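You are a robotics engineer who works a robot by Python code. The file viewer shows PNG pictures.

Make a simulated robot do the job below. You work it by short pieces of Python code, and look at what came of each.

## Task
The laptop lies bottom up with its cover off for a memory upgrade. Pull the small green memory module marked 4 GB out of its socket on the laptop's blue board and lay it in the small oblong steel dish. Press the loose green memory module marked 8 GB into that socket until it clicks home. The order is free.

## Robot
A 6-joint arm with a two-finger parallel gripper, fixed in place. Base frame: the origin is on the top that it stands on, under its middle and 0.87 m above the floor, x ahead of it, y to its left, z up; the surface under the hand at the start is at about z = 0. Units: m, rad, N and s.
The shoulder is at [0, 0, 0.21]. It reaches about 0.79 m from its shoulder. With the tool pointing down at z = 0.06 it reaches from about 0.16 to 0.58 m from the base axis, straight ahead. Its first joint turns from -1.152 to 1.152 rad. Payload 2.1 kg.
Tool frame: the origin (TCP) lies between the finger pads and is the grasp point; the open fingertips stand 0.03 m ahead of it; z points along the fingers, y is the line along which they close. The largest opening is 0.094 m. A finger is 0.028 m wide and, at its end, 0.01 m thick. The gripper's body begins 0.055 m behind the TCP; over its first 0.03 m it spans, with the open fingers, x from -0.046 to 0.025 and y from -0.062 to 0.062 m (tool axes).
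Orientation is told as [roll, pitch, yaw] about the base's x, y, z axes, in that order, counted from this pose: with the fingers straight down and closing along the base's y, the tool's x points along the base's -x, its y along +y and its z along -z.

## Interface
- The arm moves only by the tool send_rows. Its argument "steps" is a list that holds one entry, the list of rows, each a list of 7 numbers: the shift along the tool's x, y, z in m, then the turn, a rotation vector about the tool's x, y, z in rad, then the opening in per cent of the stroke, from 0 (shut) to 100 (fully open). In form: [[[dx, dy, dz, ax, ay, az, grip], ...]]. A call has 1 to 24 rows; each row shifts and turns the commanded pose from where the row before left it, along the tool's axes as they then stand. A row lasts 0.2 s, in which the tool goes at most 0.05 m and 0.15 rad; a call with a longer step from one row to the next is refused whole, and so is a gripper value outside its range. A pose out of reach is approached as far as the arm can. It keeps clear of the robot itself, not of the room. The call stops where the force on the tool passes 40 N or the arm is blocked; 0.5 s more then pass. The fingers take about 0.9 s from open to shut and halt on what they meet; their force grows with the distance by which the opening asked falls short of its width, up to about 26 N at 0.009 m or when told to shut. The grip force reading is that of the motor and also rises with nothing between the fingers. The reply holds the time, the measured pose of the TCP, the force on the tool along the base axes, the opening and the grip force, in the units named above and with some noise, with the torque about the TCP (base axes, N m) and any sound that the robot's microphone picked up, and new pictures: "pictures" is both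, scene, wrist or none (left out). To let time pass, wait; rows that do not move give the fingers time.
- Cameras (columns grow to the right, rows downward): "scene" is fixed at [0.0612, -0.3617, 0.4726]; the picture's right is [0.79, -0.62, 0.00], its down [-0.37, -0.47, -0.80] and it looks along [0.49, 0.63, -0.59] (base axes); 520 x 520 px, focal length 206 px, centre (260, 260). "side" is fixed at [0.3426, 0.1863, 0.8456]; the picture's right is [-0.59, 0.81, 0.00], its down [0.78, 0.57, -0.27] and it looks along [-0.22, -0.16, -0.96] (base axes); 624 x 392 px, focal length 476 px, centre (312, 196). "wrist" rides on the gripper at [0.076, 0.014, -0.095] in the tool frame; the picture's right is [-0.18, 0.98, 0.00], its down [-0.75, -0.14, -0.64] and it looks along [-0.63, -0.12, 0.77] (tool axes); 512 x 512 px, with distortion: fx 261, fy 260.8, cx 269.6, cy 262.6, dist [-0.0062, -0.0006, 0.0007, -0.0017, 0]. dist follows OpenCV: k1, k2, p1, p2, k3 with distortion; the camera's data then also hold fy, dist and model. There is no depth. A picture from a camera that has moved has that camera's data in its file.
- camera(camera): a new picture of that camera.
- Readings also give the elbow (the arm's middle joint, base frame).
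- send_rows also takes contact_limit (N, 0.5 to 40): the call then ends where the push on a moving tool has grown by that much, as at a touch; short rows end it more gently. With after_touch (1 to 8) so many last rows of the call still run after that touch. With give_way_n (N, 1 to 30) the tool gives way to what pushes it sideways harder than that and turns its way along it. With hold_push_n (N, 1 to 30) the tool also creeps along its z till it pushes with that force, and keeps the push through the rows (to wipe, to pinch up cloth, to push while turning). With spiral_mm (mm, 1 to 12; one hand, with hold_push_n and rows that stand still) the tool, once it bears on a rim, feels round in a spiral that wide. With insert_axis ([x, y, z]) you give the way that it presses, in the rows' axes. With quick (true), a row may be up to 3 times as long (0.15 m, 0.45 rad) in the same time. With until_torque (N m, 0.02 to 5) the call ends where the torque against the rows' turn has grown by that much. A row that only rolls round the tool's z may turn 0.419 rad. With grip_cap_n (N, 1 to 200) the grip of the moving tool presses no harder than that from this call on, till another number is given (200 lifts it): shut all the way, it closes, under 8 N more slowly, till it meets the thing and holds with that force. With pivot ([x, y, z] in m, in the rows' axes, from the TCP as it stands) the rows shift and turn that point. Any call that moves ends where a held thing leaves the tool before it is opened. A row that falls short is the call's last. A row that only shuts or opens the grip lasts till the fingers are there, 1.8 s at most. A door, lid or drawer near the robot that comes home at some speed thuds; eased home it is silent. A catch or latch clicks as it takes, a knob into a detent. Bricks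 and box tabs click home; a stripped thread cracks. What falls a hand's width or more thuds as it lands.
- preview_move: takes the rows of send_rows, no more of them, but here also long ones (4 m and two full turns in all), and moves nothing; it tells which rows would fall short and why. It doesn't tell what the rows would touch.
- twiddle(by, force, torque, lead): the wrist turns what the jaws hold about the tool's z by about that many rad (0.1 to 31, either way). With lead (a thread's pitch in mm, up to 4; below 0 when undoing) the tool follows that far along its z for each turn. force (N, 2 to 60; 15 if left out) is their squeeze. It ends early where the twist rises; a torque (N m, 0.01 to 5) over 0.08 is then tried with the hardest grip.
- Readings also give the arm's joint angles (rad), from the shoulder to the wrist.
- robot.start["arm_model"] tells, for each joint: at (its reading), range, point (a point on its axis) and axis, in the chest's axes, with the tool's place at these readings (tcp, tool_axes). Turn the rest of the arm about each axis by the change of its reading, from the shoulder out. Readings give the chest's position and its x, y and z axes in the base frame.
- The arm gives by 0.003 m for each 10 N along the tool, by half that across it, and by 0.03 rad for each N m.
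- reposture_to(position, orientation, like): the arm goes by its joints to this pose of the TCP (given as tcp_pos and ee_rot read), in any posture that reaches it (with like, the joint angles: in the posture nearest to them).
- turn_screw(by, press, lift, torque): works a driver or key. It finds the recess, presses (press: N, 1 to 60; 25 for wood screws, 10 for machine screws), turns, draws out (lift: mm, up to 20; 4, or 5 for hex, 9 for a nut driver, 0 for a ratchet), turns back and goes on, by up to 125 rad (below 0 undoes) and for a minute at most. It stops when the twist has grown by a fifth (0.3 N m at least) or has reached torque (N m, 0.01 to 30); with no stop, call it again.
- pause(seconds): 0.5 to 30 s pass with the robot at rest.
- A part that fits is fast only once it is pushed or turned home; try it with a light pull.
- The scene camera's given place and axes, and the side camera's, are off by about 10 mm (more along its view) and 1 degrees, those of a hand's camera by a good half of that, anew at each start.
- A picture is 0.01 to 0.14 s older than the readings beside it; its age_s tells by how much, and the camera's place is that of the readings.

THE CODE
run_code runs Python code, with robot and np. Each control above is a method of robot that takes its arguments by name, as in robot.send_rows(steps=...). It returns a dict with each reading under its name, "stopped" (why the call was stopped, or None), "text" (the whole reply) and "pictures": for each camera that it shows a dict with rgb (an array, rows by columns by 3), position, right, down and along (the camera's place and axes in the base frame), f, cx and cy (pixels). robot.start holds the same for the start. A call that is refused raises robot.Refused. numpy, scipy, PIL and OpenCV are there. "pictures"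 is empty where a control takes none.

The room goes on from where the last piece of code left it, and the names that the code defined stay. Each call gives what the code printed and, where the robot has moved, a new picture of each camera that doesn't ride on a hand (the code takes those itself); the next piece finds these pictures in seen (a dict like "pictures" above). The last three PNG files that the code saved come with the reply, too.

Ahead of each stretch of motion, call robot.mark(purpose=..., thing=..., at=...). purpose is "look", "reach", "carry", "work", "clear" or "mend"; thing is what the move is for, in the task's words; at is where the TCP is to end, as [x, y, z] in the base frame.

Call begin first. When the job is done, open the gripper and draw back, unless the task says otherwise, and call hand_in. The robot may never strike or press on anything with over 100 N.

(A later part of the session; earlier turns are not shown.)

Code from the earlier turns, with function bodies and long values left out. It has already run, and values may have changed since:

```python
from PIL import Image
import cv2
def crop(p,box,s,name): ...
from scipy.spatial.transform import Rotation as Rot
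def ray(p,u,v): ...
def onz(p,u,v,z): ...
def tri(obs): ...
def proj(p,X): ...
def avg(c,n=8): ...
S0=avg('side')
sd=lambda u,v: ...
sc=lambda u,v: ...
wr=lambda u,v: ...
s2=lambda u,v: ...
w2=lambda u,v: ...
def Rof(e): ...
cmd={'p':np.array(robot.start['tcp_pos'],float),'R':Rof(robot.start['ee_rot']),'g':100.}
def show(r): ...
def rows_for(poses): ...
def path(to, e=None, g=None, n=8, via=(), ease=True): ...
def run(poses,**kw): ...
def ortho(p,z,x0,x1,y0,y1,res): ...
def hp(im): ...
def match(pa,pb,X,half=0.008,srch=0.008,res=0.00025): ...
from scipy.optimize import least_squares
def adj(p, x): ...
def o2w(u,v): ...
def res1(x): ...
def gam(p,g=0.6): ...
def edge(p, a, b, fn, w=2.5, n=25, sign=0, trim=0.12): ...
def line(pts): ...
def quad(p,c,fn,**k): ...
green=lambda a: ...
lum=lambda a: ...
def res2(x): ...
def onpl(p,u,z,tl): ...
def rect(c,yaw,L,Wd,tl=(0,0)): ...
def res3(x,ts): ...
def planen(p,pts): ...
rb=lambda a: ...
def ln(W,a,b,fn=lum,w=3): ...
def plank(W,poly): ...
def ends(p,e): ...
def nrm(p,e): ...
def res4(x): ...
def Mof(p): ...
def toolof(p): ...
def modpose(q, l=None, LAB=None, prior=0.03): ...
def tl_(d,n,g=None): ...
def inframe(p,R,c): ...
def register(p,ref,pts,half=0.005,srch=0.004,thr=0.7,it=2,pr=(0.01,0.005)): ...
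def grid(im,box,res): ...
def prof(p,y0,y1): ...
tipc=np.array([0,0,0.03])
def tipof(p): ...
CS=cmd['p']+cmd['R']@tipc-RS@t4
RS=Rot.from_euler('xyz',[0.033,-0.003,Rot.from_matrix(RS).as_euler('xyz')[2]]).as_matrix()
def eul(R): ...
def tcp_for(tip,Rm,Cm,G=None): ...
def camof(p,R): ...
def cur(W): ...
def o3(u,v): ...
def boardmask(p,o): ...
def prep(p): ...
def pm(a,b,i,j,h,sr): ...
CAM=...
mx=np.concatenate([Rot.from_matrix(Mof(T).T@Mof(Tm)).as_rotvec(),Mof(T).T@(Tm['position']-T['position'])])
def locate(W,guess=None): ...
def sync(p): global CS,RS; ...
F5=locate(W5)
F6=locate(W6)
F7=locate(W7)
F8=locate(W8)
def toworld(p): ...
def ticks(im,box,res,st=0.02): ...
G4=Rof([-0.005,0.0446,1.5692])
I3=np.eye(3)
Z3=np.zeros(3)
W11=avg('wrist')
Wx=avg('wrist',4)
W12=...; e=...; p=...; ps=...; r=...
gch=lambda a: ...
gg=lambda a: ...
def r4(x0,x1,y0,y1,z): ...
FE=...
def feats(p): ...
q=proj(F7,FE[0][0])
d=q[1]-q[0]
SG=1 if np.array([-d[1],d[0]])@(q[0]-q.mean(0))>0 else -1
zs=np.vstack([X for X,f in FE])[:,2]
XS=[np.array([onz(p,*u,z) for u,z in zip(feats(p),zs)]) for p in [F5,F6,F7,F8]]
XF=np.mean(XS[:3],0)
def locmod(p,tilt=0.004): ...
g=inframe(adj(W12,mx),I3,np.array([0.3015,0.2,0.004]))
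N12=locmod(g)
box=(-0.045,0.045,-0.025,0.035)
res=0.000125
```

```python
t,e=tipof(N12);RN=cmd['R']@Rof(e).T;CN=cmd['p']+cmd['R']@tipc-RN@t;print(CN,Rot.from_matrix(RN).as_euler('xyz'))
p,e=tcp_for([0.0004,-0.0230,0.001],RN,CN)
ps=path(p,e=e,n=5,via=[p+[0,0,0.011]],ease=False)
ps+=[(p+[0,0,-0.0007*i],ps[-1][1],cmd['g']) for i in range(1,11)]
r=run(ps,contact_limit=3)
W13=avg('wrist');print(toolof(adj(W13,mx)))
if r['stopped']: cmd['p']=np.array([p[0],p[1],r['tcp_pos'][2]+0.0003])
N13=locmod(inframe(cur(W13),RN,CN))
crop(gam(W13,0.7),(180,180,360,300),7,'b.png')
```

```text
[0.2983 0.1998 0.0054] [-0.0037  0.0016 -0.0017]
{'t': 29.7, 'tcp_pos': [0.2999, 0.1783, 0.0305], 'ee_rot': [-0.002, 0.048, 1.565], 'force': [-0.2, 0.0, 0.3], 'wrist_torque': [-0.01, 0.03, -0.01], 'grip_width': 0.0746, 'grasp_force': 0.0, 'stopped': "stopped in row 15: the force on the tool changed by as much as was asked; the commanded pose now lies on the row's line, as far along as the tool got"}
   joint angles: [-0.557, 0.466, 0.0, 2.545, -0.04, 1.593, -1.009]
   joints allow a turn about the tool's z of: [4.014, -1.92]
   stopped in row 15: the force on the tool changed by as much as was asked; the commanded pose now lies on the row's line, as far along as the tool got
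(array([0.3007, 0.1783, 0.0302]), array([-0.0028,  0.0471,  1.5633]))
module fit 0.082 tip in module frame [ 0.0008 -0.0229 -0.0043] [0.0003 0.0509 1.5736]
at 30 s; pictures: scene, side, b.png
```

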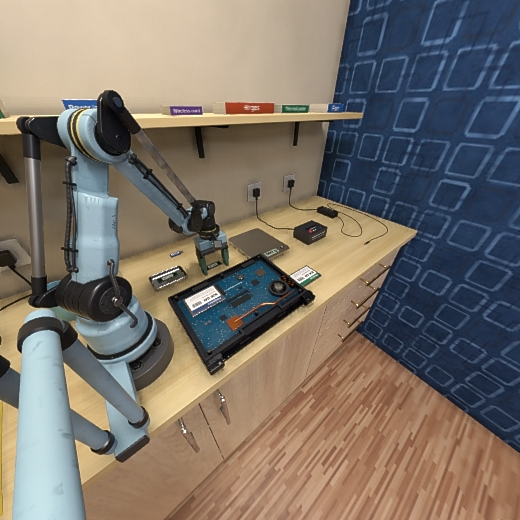

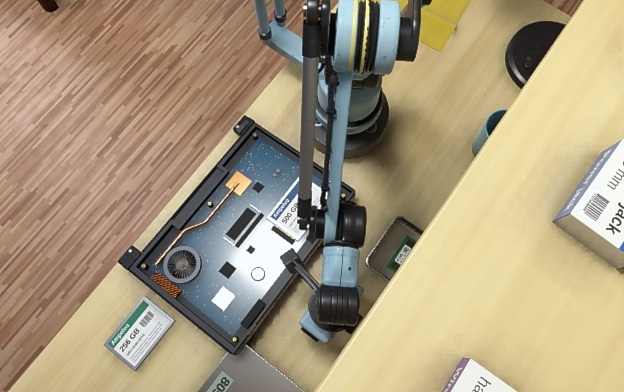

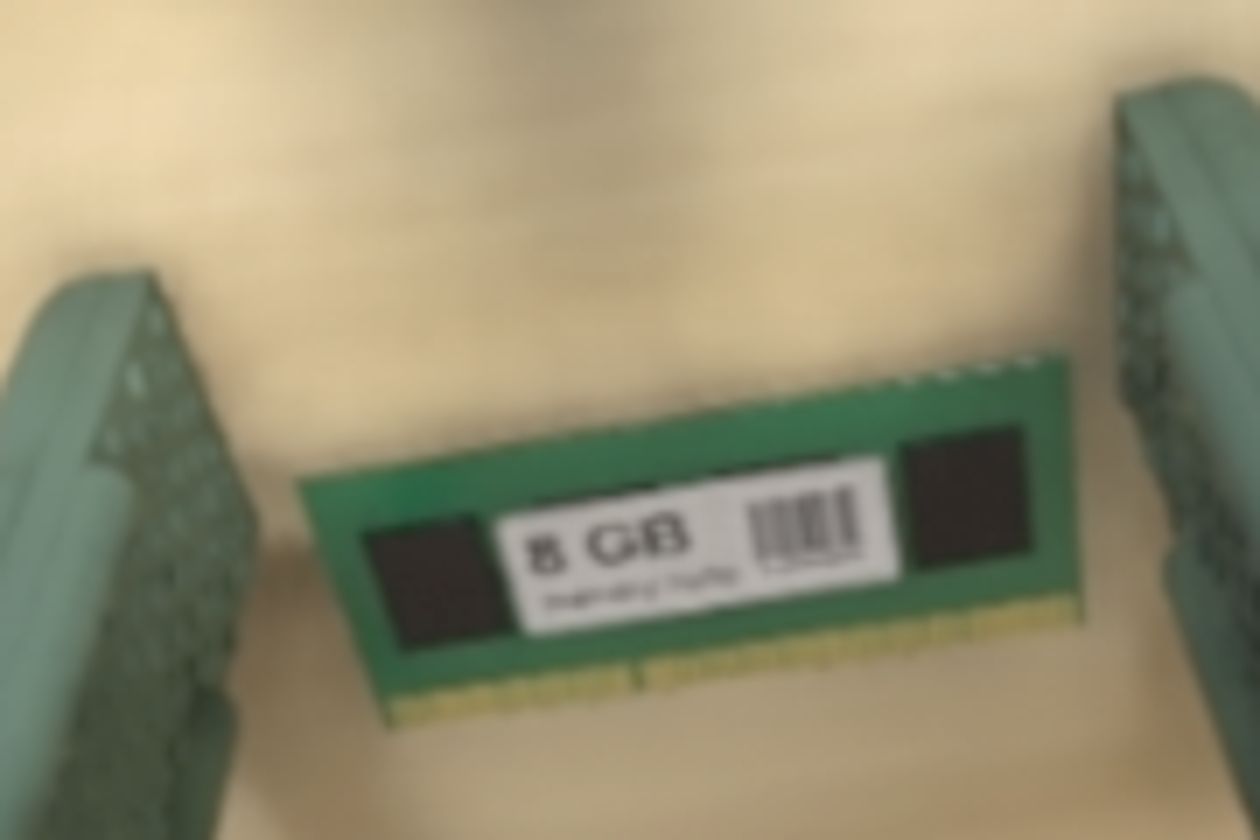

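```python
r=run([(cmd['p'],cmd['R'],g_) for g_ in [72,63,63]])
W14=avg('wrist');N14=locmod(inframe(cur(W14),RN,CN))
crop(gam(W14,0.7),(180,180,360,300),7,'b.png')
```

```text
{'t': 30.8, 'tcp_pos': [0.3, 0.1785, 0.0306], 'ee_rot': [0.0, 0.049, 1.565], 'force': [0.1, 0.7, 0.7], 'wrist_torque': [0.02, 0.0, -0.01], 'grip_width': 0.0668, 'grasp_force': 19.7, 'stopped': None}
   mean force: [-0.12, -0.08, 0.0]
   joint angles: [-0.559, 0.468, 0.0, 2.543, -0.042, 1.595, -1.007]
   joints allow a turn about the tool's z of: [4.014, -1.92]
module fit 0.121 tip in module frame [ 0.0007 -0.023  -0.0041] [0.0006 0.0506 1.5733]
at 31 s; pictures: scene, side, b.png
```

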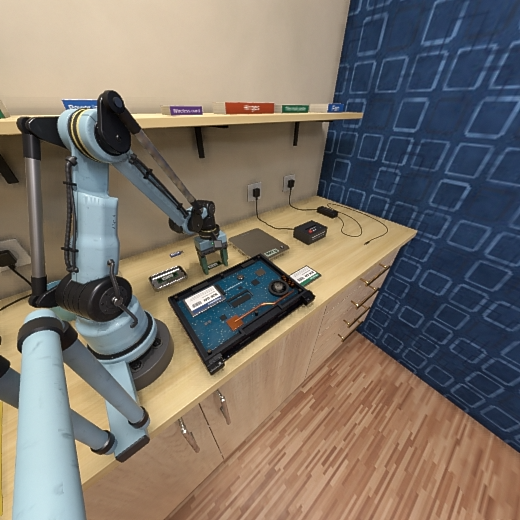

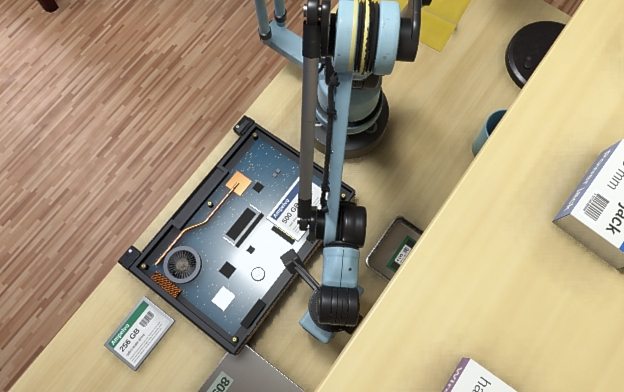

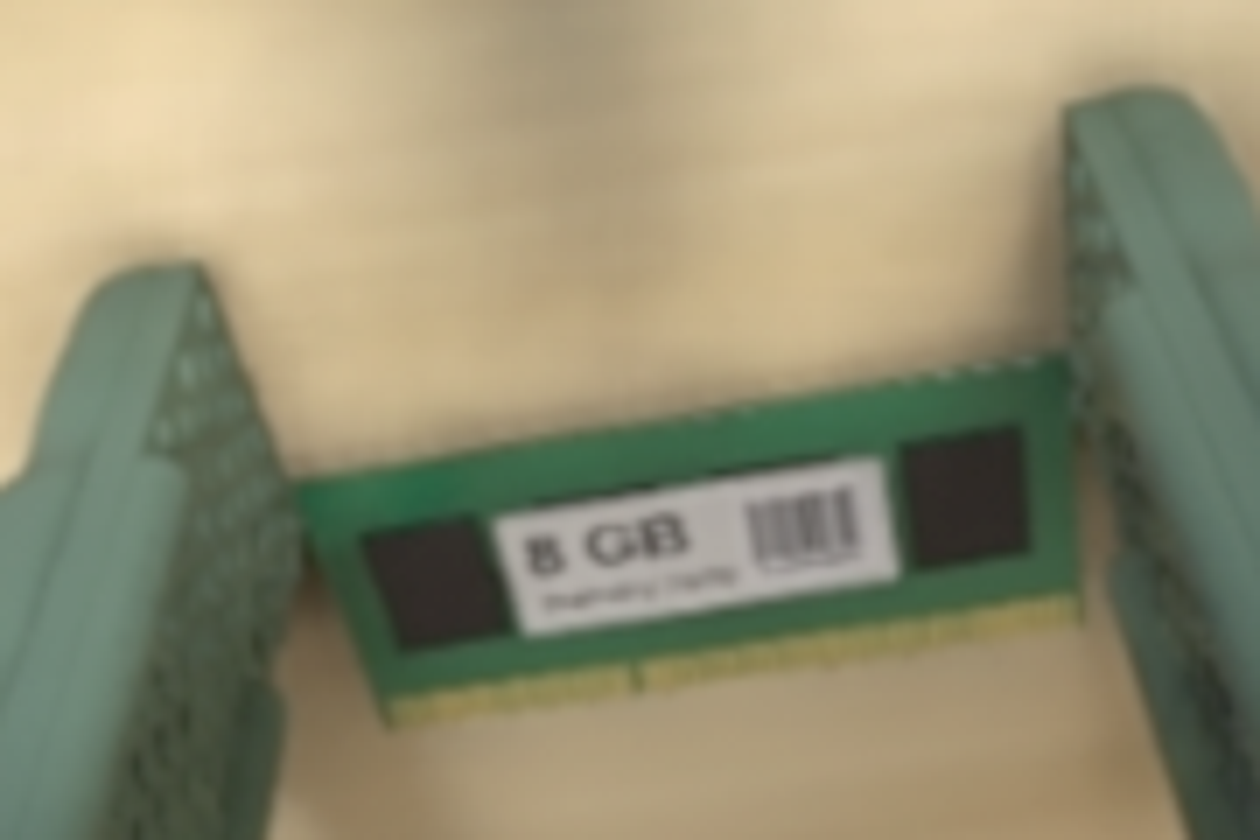

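```python
tg,eg=tipof(N14);G8=Rof(eg)
p,e=tcp_for(tg+[0,0,0.008],RS,CS,G8);print(p,e)
ps=path(p,e=e,n=17,via=[cmd['p']+[0,0.005,0.13],p+RS@[0,0,0.07]])
print(np.array([a[0] for a in ps]))
pv=robot.preview_move(steps=[rows_for(ps)])['text'];print(pv)
if 'every row' in pv:
    robot.mark(purpose='carry',thing='8 GB memory module',at=tcp_for(tg,RS,CS,G8)[0].tolist())
    r=run(ps)
    W15=avg('wrist');F15=locate(W15)
    def held(W,tilt=0.01):
        g=dict(N14);g['rgb']=W['rgb'];return locmod(g,tilt)
    def seat(Fp,Np):
        R=Mof(Fp)@Mof(Np).T;c=Fp['position']-R@Np['position'];print('module in socket frame, mm',c*1000,Rot.from_matrix(R).as_euler('xyz'));return c,R
    N15=held(W15);seat(F15,N15)
    crop(gam(W15,0.7),(180,180,360,300),7,'b.png')
```

```text
[ 0.2728 -0.0479  0.0673] [-0.0331  0.0069  1.5613]
[[ 0.2986  0.1783  0.0419]
 [ 0.2983  0.1761  0.0559]
 [ 0.2976  0.1707  0.0712]
 [ 0.2964  0.161   0.0863]
 [ 0.2946  0.1466  0.0999]
 [ 0.2922  0.1275  0.111 ]
 [ 0.2895  0.1046  0.1189]
 [ 0.2864  0.0792  0.1232]
 [ 0.2833  0.0528  0.1239]
 [ 0.2804  0.0273  0.1214]
 [ 0.2778  0.0043  0.116 ]
 [ 0.2756 -0.0149  0.1085]
 [ 0.2741 -0.0296  0.0996]
 [ 0.2732 -0.0395  0.0903]
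 [ 0.2727 -0.0452  0.0812]
 [ 0.2727 -0.0475  0.0733]
 [ 0.2728 -0.0479  0.0673]]
every row is in reach
{'t': 34.6, 'tcp_pos': [0.2734, -0.048, 0.0664], 'ee_rot': [-0.027, 0.005, 1.558], 'force': [-0.4, 0.5, 0.5], 'wrist_torque': [0.0, 0.01, 0.0], 'grip_width': 0.0668, 'grasp_force': 20.0, 'stopped': None}
   joint angles: [0.176, 0.075, 0.0, 2.482, 0.0, 1.543, -1.735]
   joints allow a turn about the tool's z of: [4.712, -1.222]
located 79 0.06 tip [ 0.0005 -0.0235  0.003 ] [0.0007 0.0511 1.5693]
module fit 0.124 tip in module frame [ 0.0007 -0.023  -0.0043] [-0.001   0.0493  1.5726]
module in socket frame, mm [-0.0235 -0.4836  7.176 ] [-0.0018  0.0017 -0.0034]
at 35 s; pictures: scene, side, b.png
```

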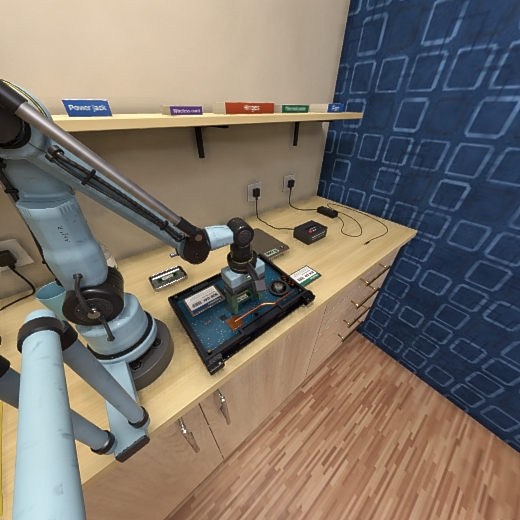

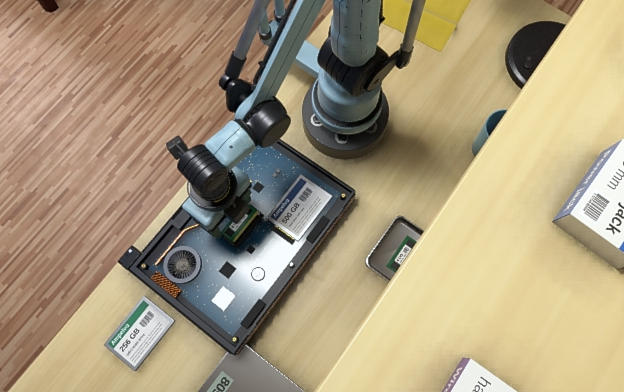

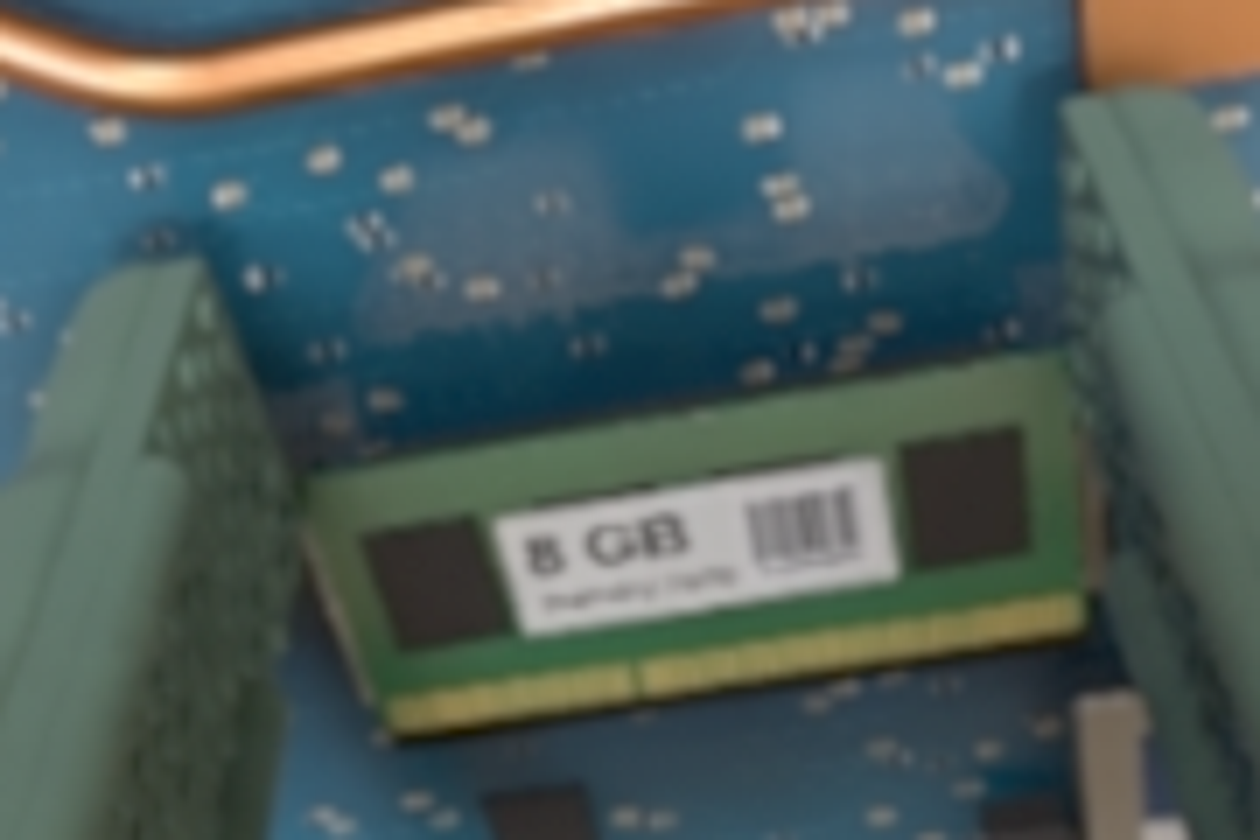

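```python
sync(F15)
r=run(path(cmd['p']+RS@[0.0001,0.0003,-0.0062],n=6,ease=False),contact_limit=4)
W16=avg('wrist');F16=locate(W16);N16=held(W16);c16,R16=seat(F16,N16)
crop(gam(W16,0.7),(180,180,360,300),7,'b.png')
```

```text
socket [ 0.2735 -0.0245  0.0354] [ 0.0441 -0.0339 -0.0077]
{'t': 36.1, 'tcp_pos': [0.2732, -0.0474, 0.0602], 'ee_rot': [-0.027, 0.005, 1.558], 'force': [-0.4, 0.9, 0.1], 'wrist_torque': [0.01, 0.01, 0.02], 'grip_width': 0.0668, 'grasp_force': 20.0, 'stopped': None}
   joint angles: [0.173, 0.105, 0.0, 2.515, 0.0, 1.543, -1.73]
   joints allow a turn about the tool's z of: [4.712, -1.222]
located 75 0.073 tip [ 0.0009 -0.0229 -0.0028] [0.0004 0.0513 1.5688]
module fit 0.121 tip in module frame [ 0.0007 -0.023  -0.0042] [-0.0005  0.0511  1.5737]
module in socket frame, mm [0.2884 0.0549 1.4225] [-0.0003  0.0009 -0.005 ]
at 36 s; pictures: scene, side, b.png
```

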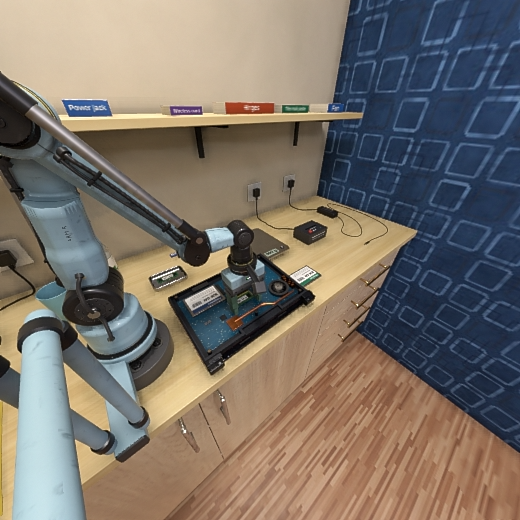

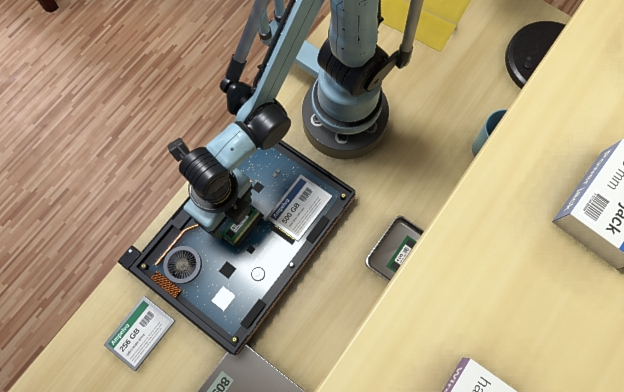

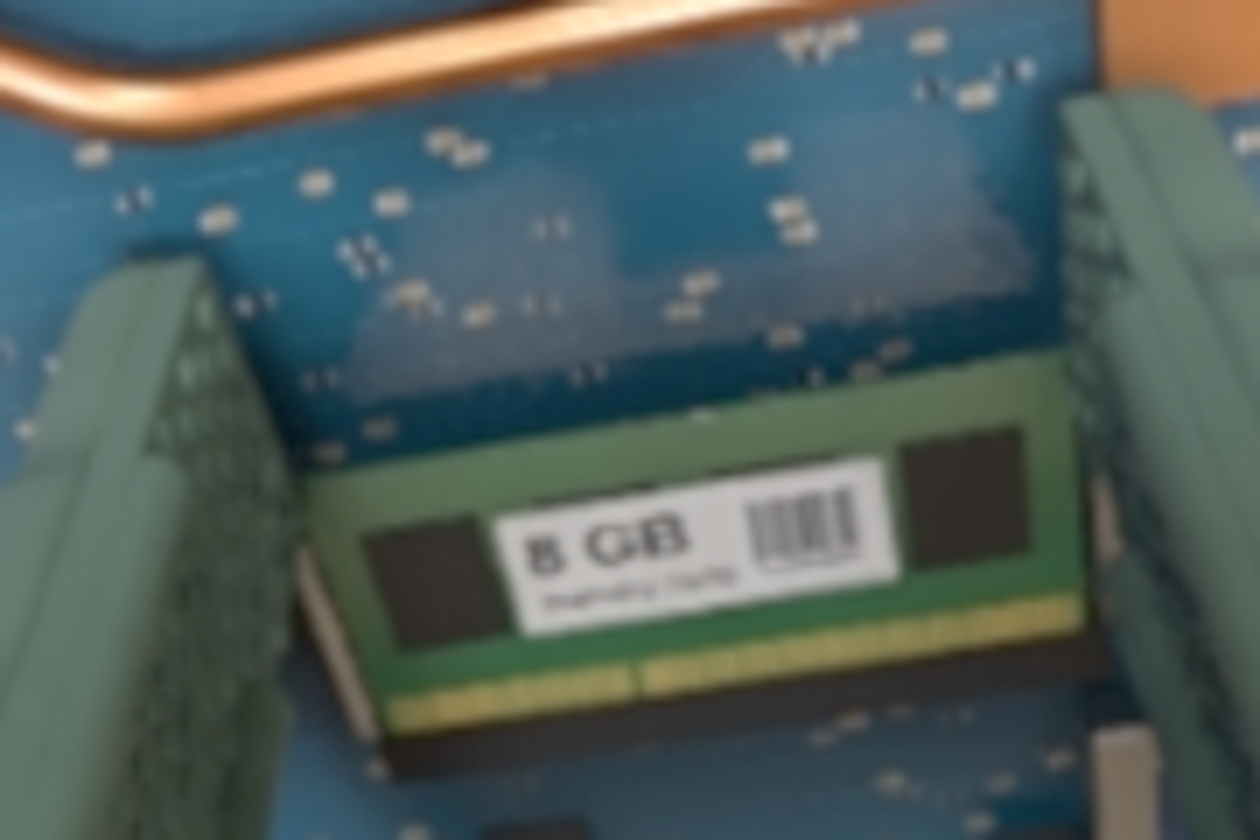

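```python
p_free=cmd['p'].copy()
robot.mark(purpose='work',thing='8 GB memory module',at=(cmd['p']+RS@[0,0,-0.0015]).tolist())
ps=path(cmd['p']+RS@[-0.0002,0,-0.0044],n=6,ease=False);ps+=[ps[-1]]*2
r=run(ps)
W17=avg('wrist');F17=locate(W17);N17=held(W17);c17,R17=seat(F17,N17)
crop(gam(W17,0.7),(180,180,360,300),7,'b.png')
```

```text
{'t': 37.8, 'tcp_pos': [0.2734, -0.0486, 0.0592], 'ee_rot': [-0.029, 0.0, 1.557], 'force': [0.3, -0.5, 11.3], 'wrist_torque': [0.09, 0.02, -0.03], 'grip_width': 0.0668, 'grasp_force': 19.7, 'stopped': None}
   mean force: [-0.61, -0.5, 9.91]
   joint angles: [0.176, 0.113, 0.0, 2.525, 0.002, 1.545, -1.733]
   joints allow a turn about the tool's z of: [4.712, -1.222]
   heard: snap
located 74 0.06 tip [ 0.0006 -0.0229 -0.0045] [0.001  0.0482 1.5689]
module fit 0.072 tip in module frame [ 0.0006 -0.0229 -0.0043] [-0.0016  0.0521  1.5719]
module in socket frame, mm [ 0.0224 -0.0014 -0.0229] [ 0.0038  0.0026 -0.0031]
at 38 s; pictures: scene, side, b.png
```

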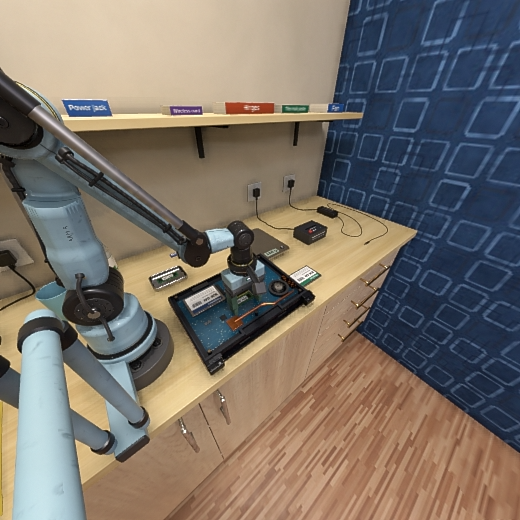

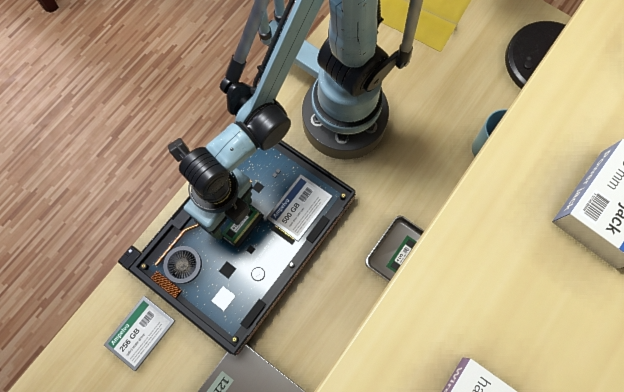

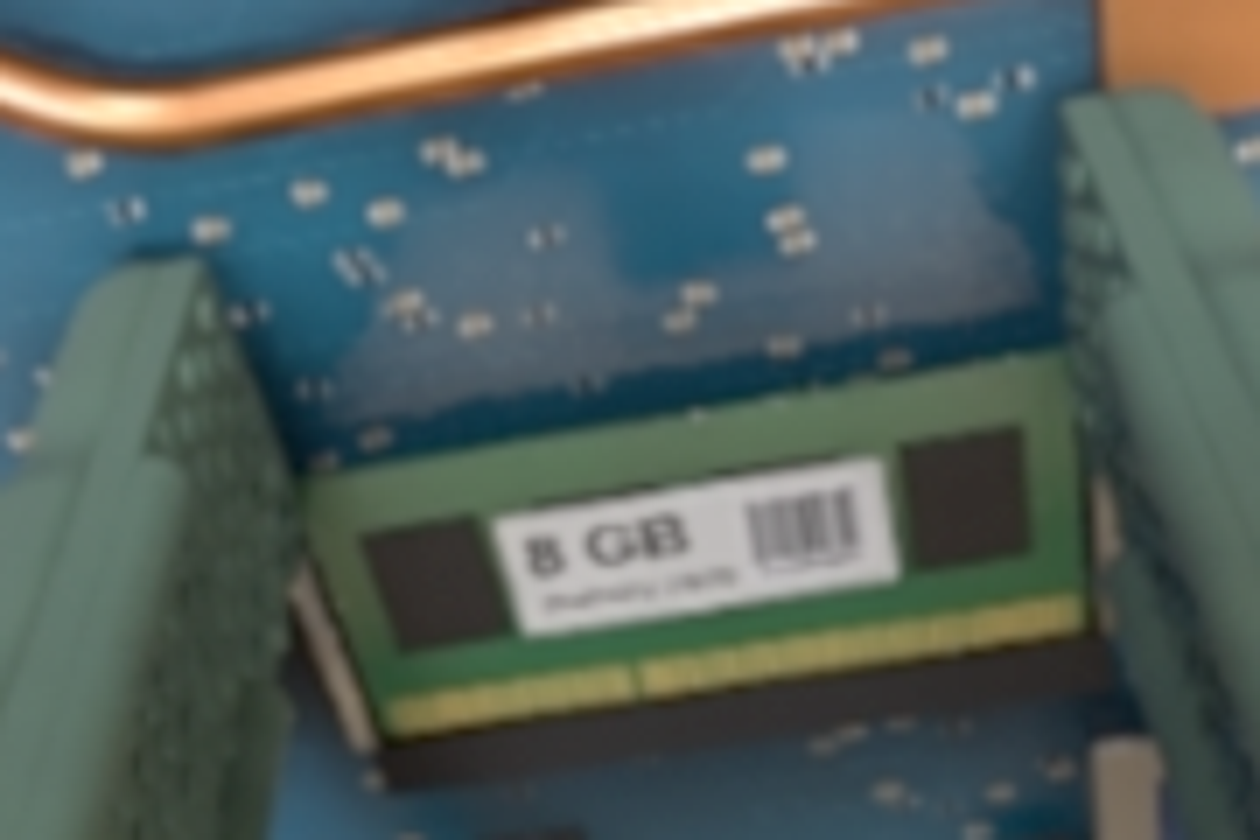

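```python
ps=path(cmd['p']+RS@[0,0,0.0035],n=4);ps+=[ps[-1]]*3
r=run(ps)
W18=avg('wrist');F18=locate(W18);N18=held(W18);c18,R18=seat(F18,N18)
```

```text
{'t': 39.3, 'tcp_pos': [0.2733, -0.0485, 0.0594], 'ee_rot': [-0.028, 0.004, 1.557], 'force': [0.3, 0.3, -4.3], 'wrist_torque': [-0.08, -0.02, -0.03], 'grip_width': 0.0668, 'grasp_force': 19.6, 'stopped': None}
   mean force: [0.29, -0.06, -3.03]
   joint angles: [0.173, 0.11, 0.0, 2.524, -0.002, 1.543, -1.73]
   joints allow a turn about the tool's z of: [4.712, -1.222]
located 74 0.064 tip [ 0.0005 -0.0229 -0.0043] [0.0011 0.0515 1.5686]
module fit 0.101 tip in module frame [ 0.0007 -0.023  -0.0043] [0.0019 0.0529 1.574 ]
module in socket frame, mm [-0.0152  0.0019  0.0084] [ 0.0015 -0.0008 -0.0053]
at 39 s; pictures: scene, side
```

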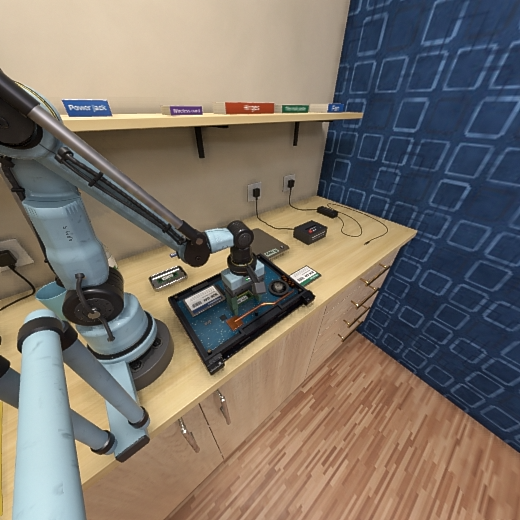

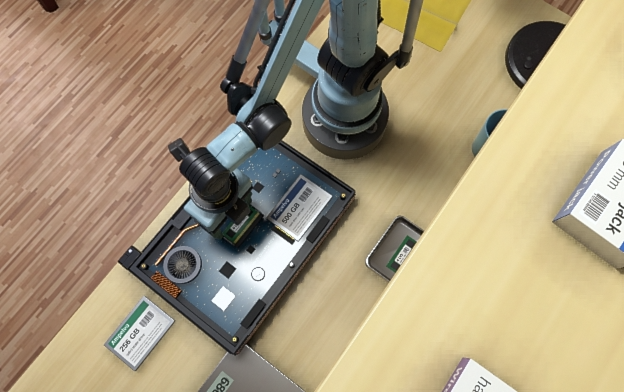

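```python
robot.mark(purpose='clear',thing='8 GB memory module',at=[0.272,-0.075,0.19])
q=cmd['p']+RS@[0,0,-0.0007]
r=run([(q,cmd['R'],79),(q,cmd['R'],79),(q,cmd['R'],79)])
if r['grip_width']>0.072:
    a=cmd['p'].copy()
    ps=[(a+RS@[0,0,z],cmd['R'],79) for z in [0.003,0.009]]
    cmd['p']=ps[-1][0]
    ps+=path([0.272,-0.075,0.19],g=100,n=7,via=[a+RS@[0,0,0.08]]);cmd['p']=a
    r=run(ps)
    W19=avg('wrist');F19=locate(W19);N19=locmod(F19);seat(F19,N19)
    crop(gam(W19,0.8),(170,100,370,240),6,'a.png')
    S2=avg('side');C2=avg('scene')
    a=np.hstack([S0['rgb'][100:392,95:435],S2['rgb'][100:392,95:435]]);Image.fromarray(cv2.resize(a,None,fx=2.3,fy=2.3,interpolation=cv2.INTER_CUBIC)).save('b.png')
    crop(C2,(140,210,340,380),5,'c.png')
```

```text
{'t': 40.9, 'tcp_pos': [0.2733, -0.0485, 0.0593], 'ee_rot': [-0.028, 0.004, 1.557], 'force': [-0.8, -0.2, 0.2], 'wrist_torque': [0.01, -0.02, -0.01], 'grip_width': 0.0746, 'grasp_force': 0.0, 'stopped': None}
   mean force: [-0.04, 0.21, 0.02]
   joint angles: [0.175, 0.112, 0.0, 2.525, 0.0, 1.543, -1.731]
   joints allow a turn about the tool's z of: [4.712, -1.222]
{'t': 43.2, 'tcp_pos': [0.2728, -0.0769, 0.1891], 'ee_rot': [-0.038, 0.005, 1.557], 'force': [0.4, 0.2, 0.5], 'wrist_torque': [0.0, 0.03, -0.02], 'grip_width': 0.0931, 'grasp_force': 0.1, 'stopped': None}
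   joint angles: [0.276, -0.265, 0.0, 1.84, 0.005, 1.534, -1.833]
   joints allow a turn about the tool's z of: [4.712, -1.047]
located 112 0.094 tip [ 0.0029 -0.0456  0.1272] [-0.0081  0.0494  1.5686]
module fit 0.199 tip in module frame [ 0.0031 -0.0452  0.126 ] [-0.0086  0.0477  1.5749]
module in socket frame, mm [-0.0648 -0.5224  1.1707] [-0.0017  0.0005 -0.0063]
at 43 s; pictures: scene, side, a.png, b.png, c.png
```

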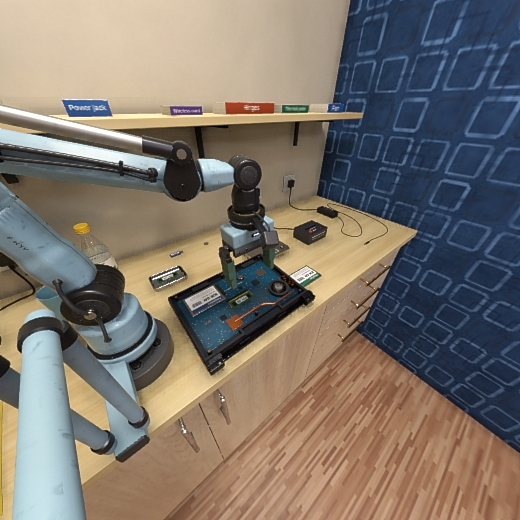

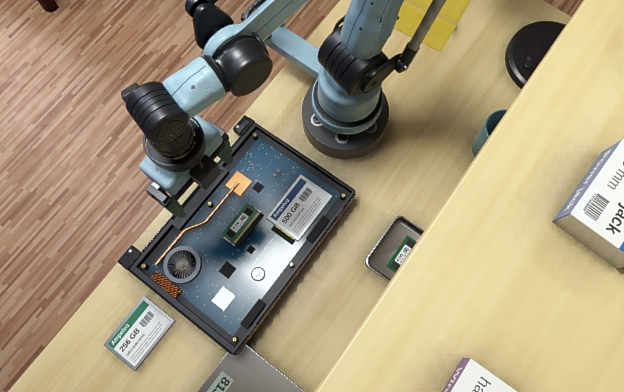

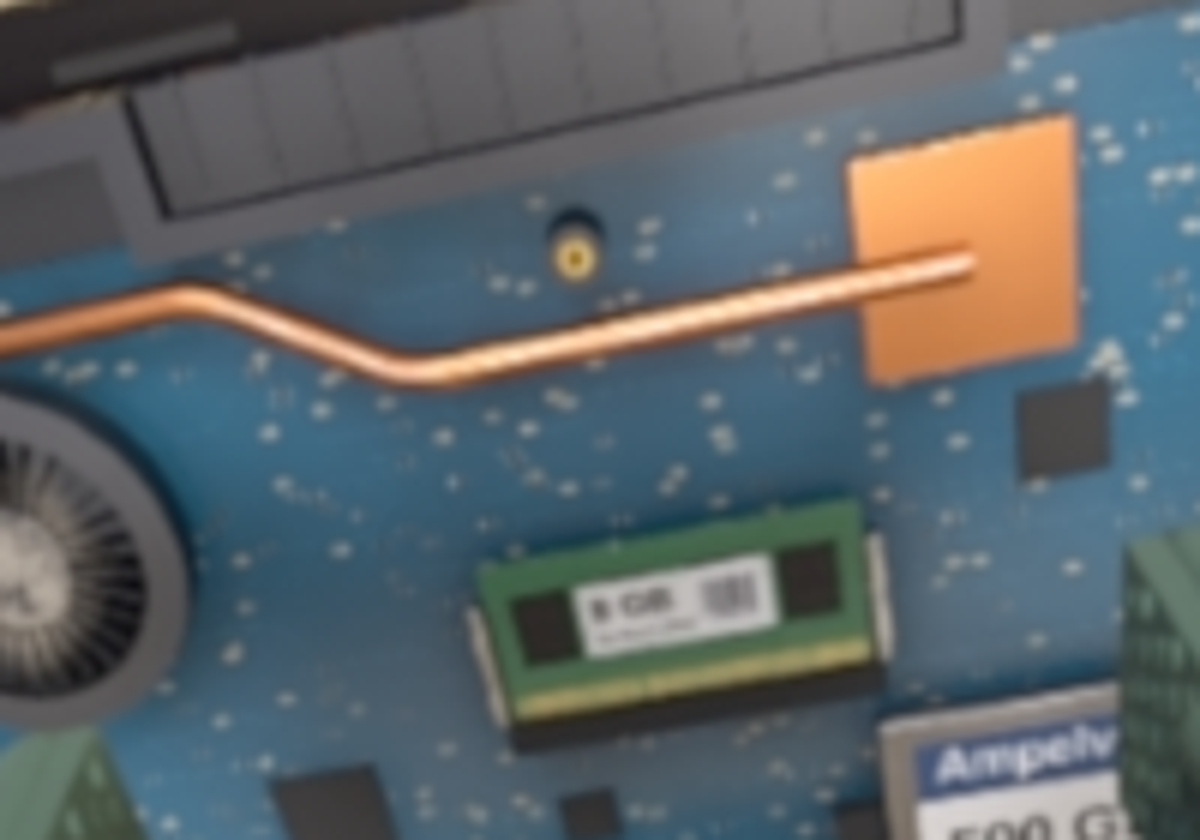

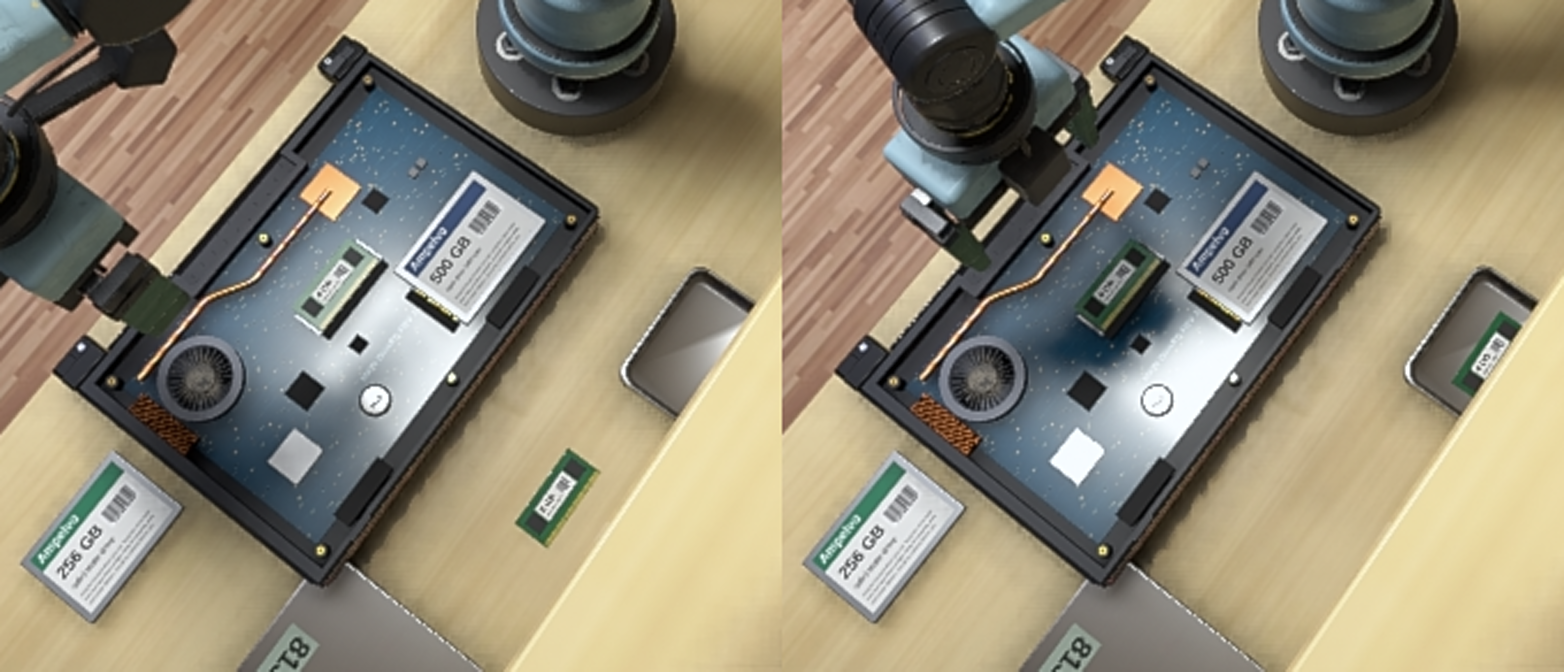

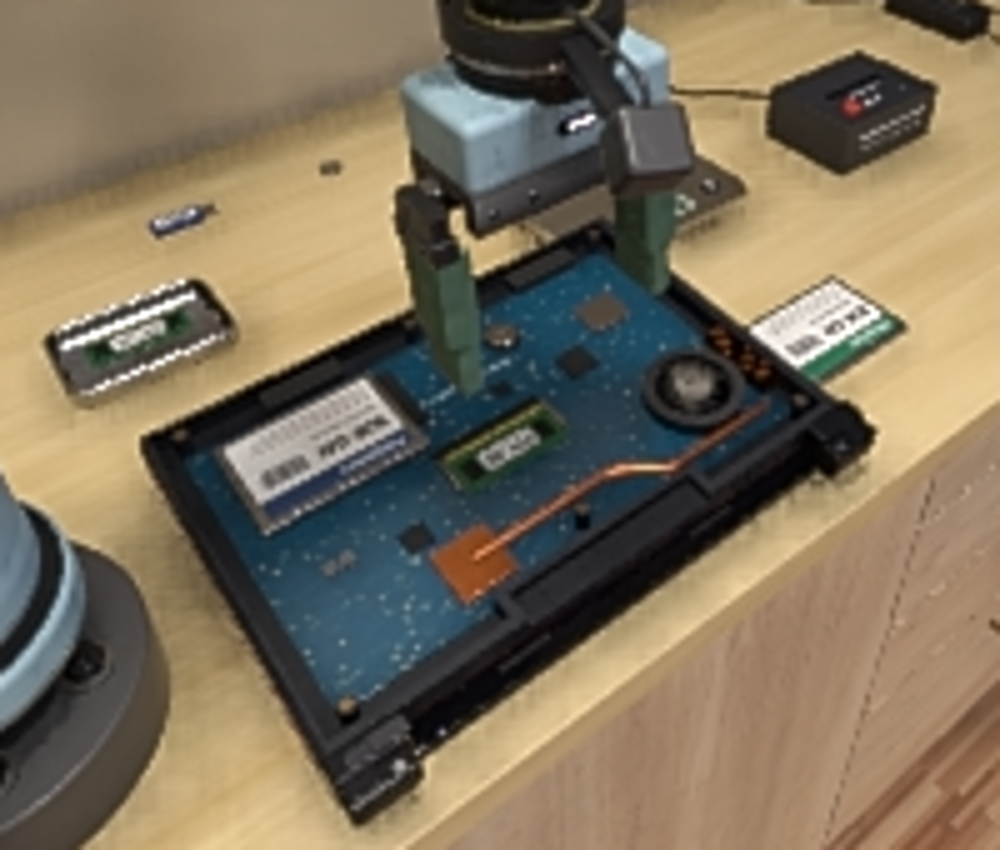

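```python
X=[0.0003,-0.0024,0];ob=[]
for c,new in [(CAM[5],S2),(CAM[6],C2)]:
    q=dict(c);q['rgb']=new['rgb'];m=match(c,q,X,half=0.011,srch=0.003);print(m[1]-m[0],m[2]);ob.append((q,*m[1]))
m=match(F5,F19,X,half=0.011,srch=0.003);ob.append((F19,*m[1]))
Y,er=tri(ob);print((Y-X)*1000,np.array(er)*1000)
```

```text
[0.0493 0.0006] 0.9167473
[-0.0069  0.0111] 0.9953181
[-0.0483  0.0257 -0.0739] [0.0221 0.0391 0.0323]
at 43 s; pictures: none, as the robot has not moved
```

Request:
hand_in()

```text
Handed in.
```

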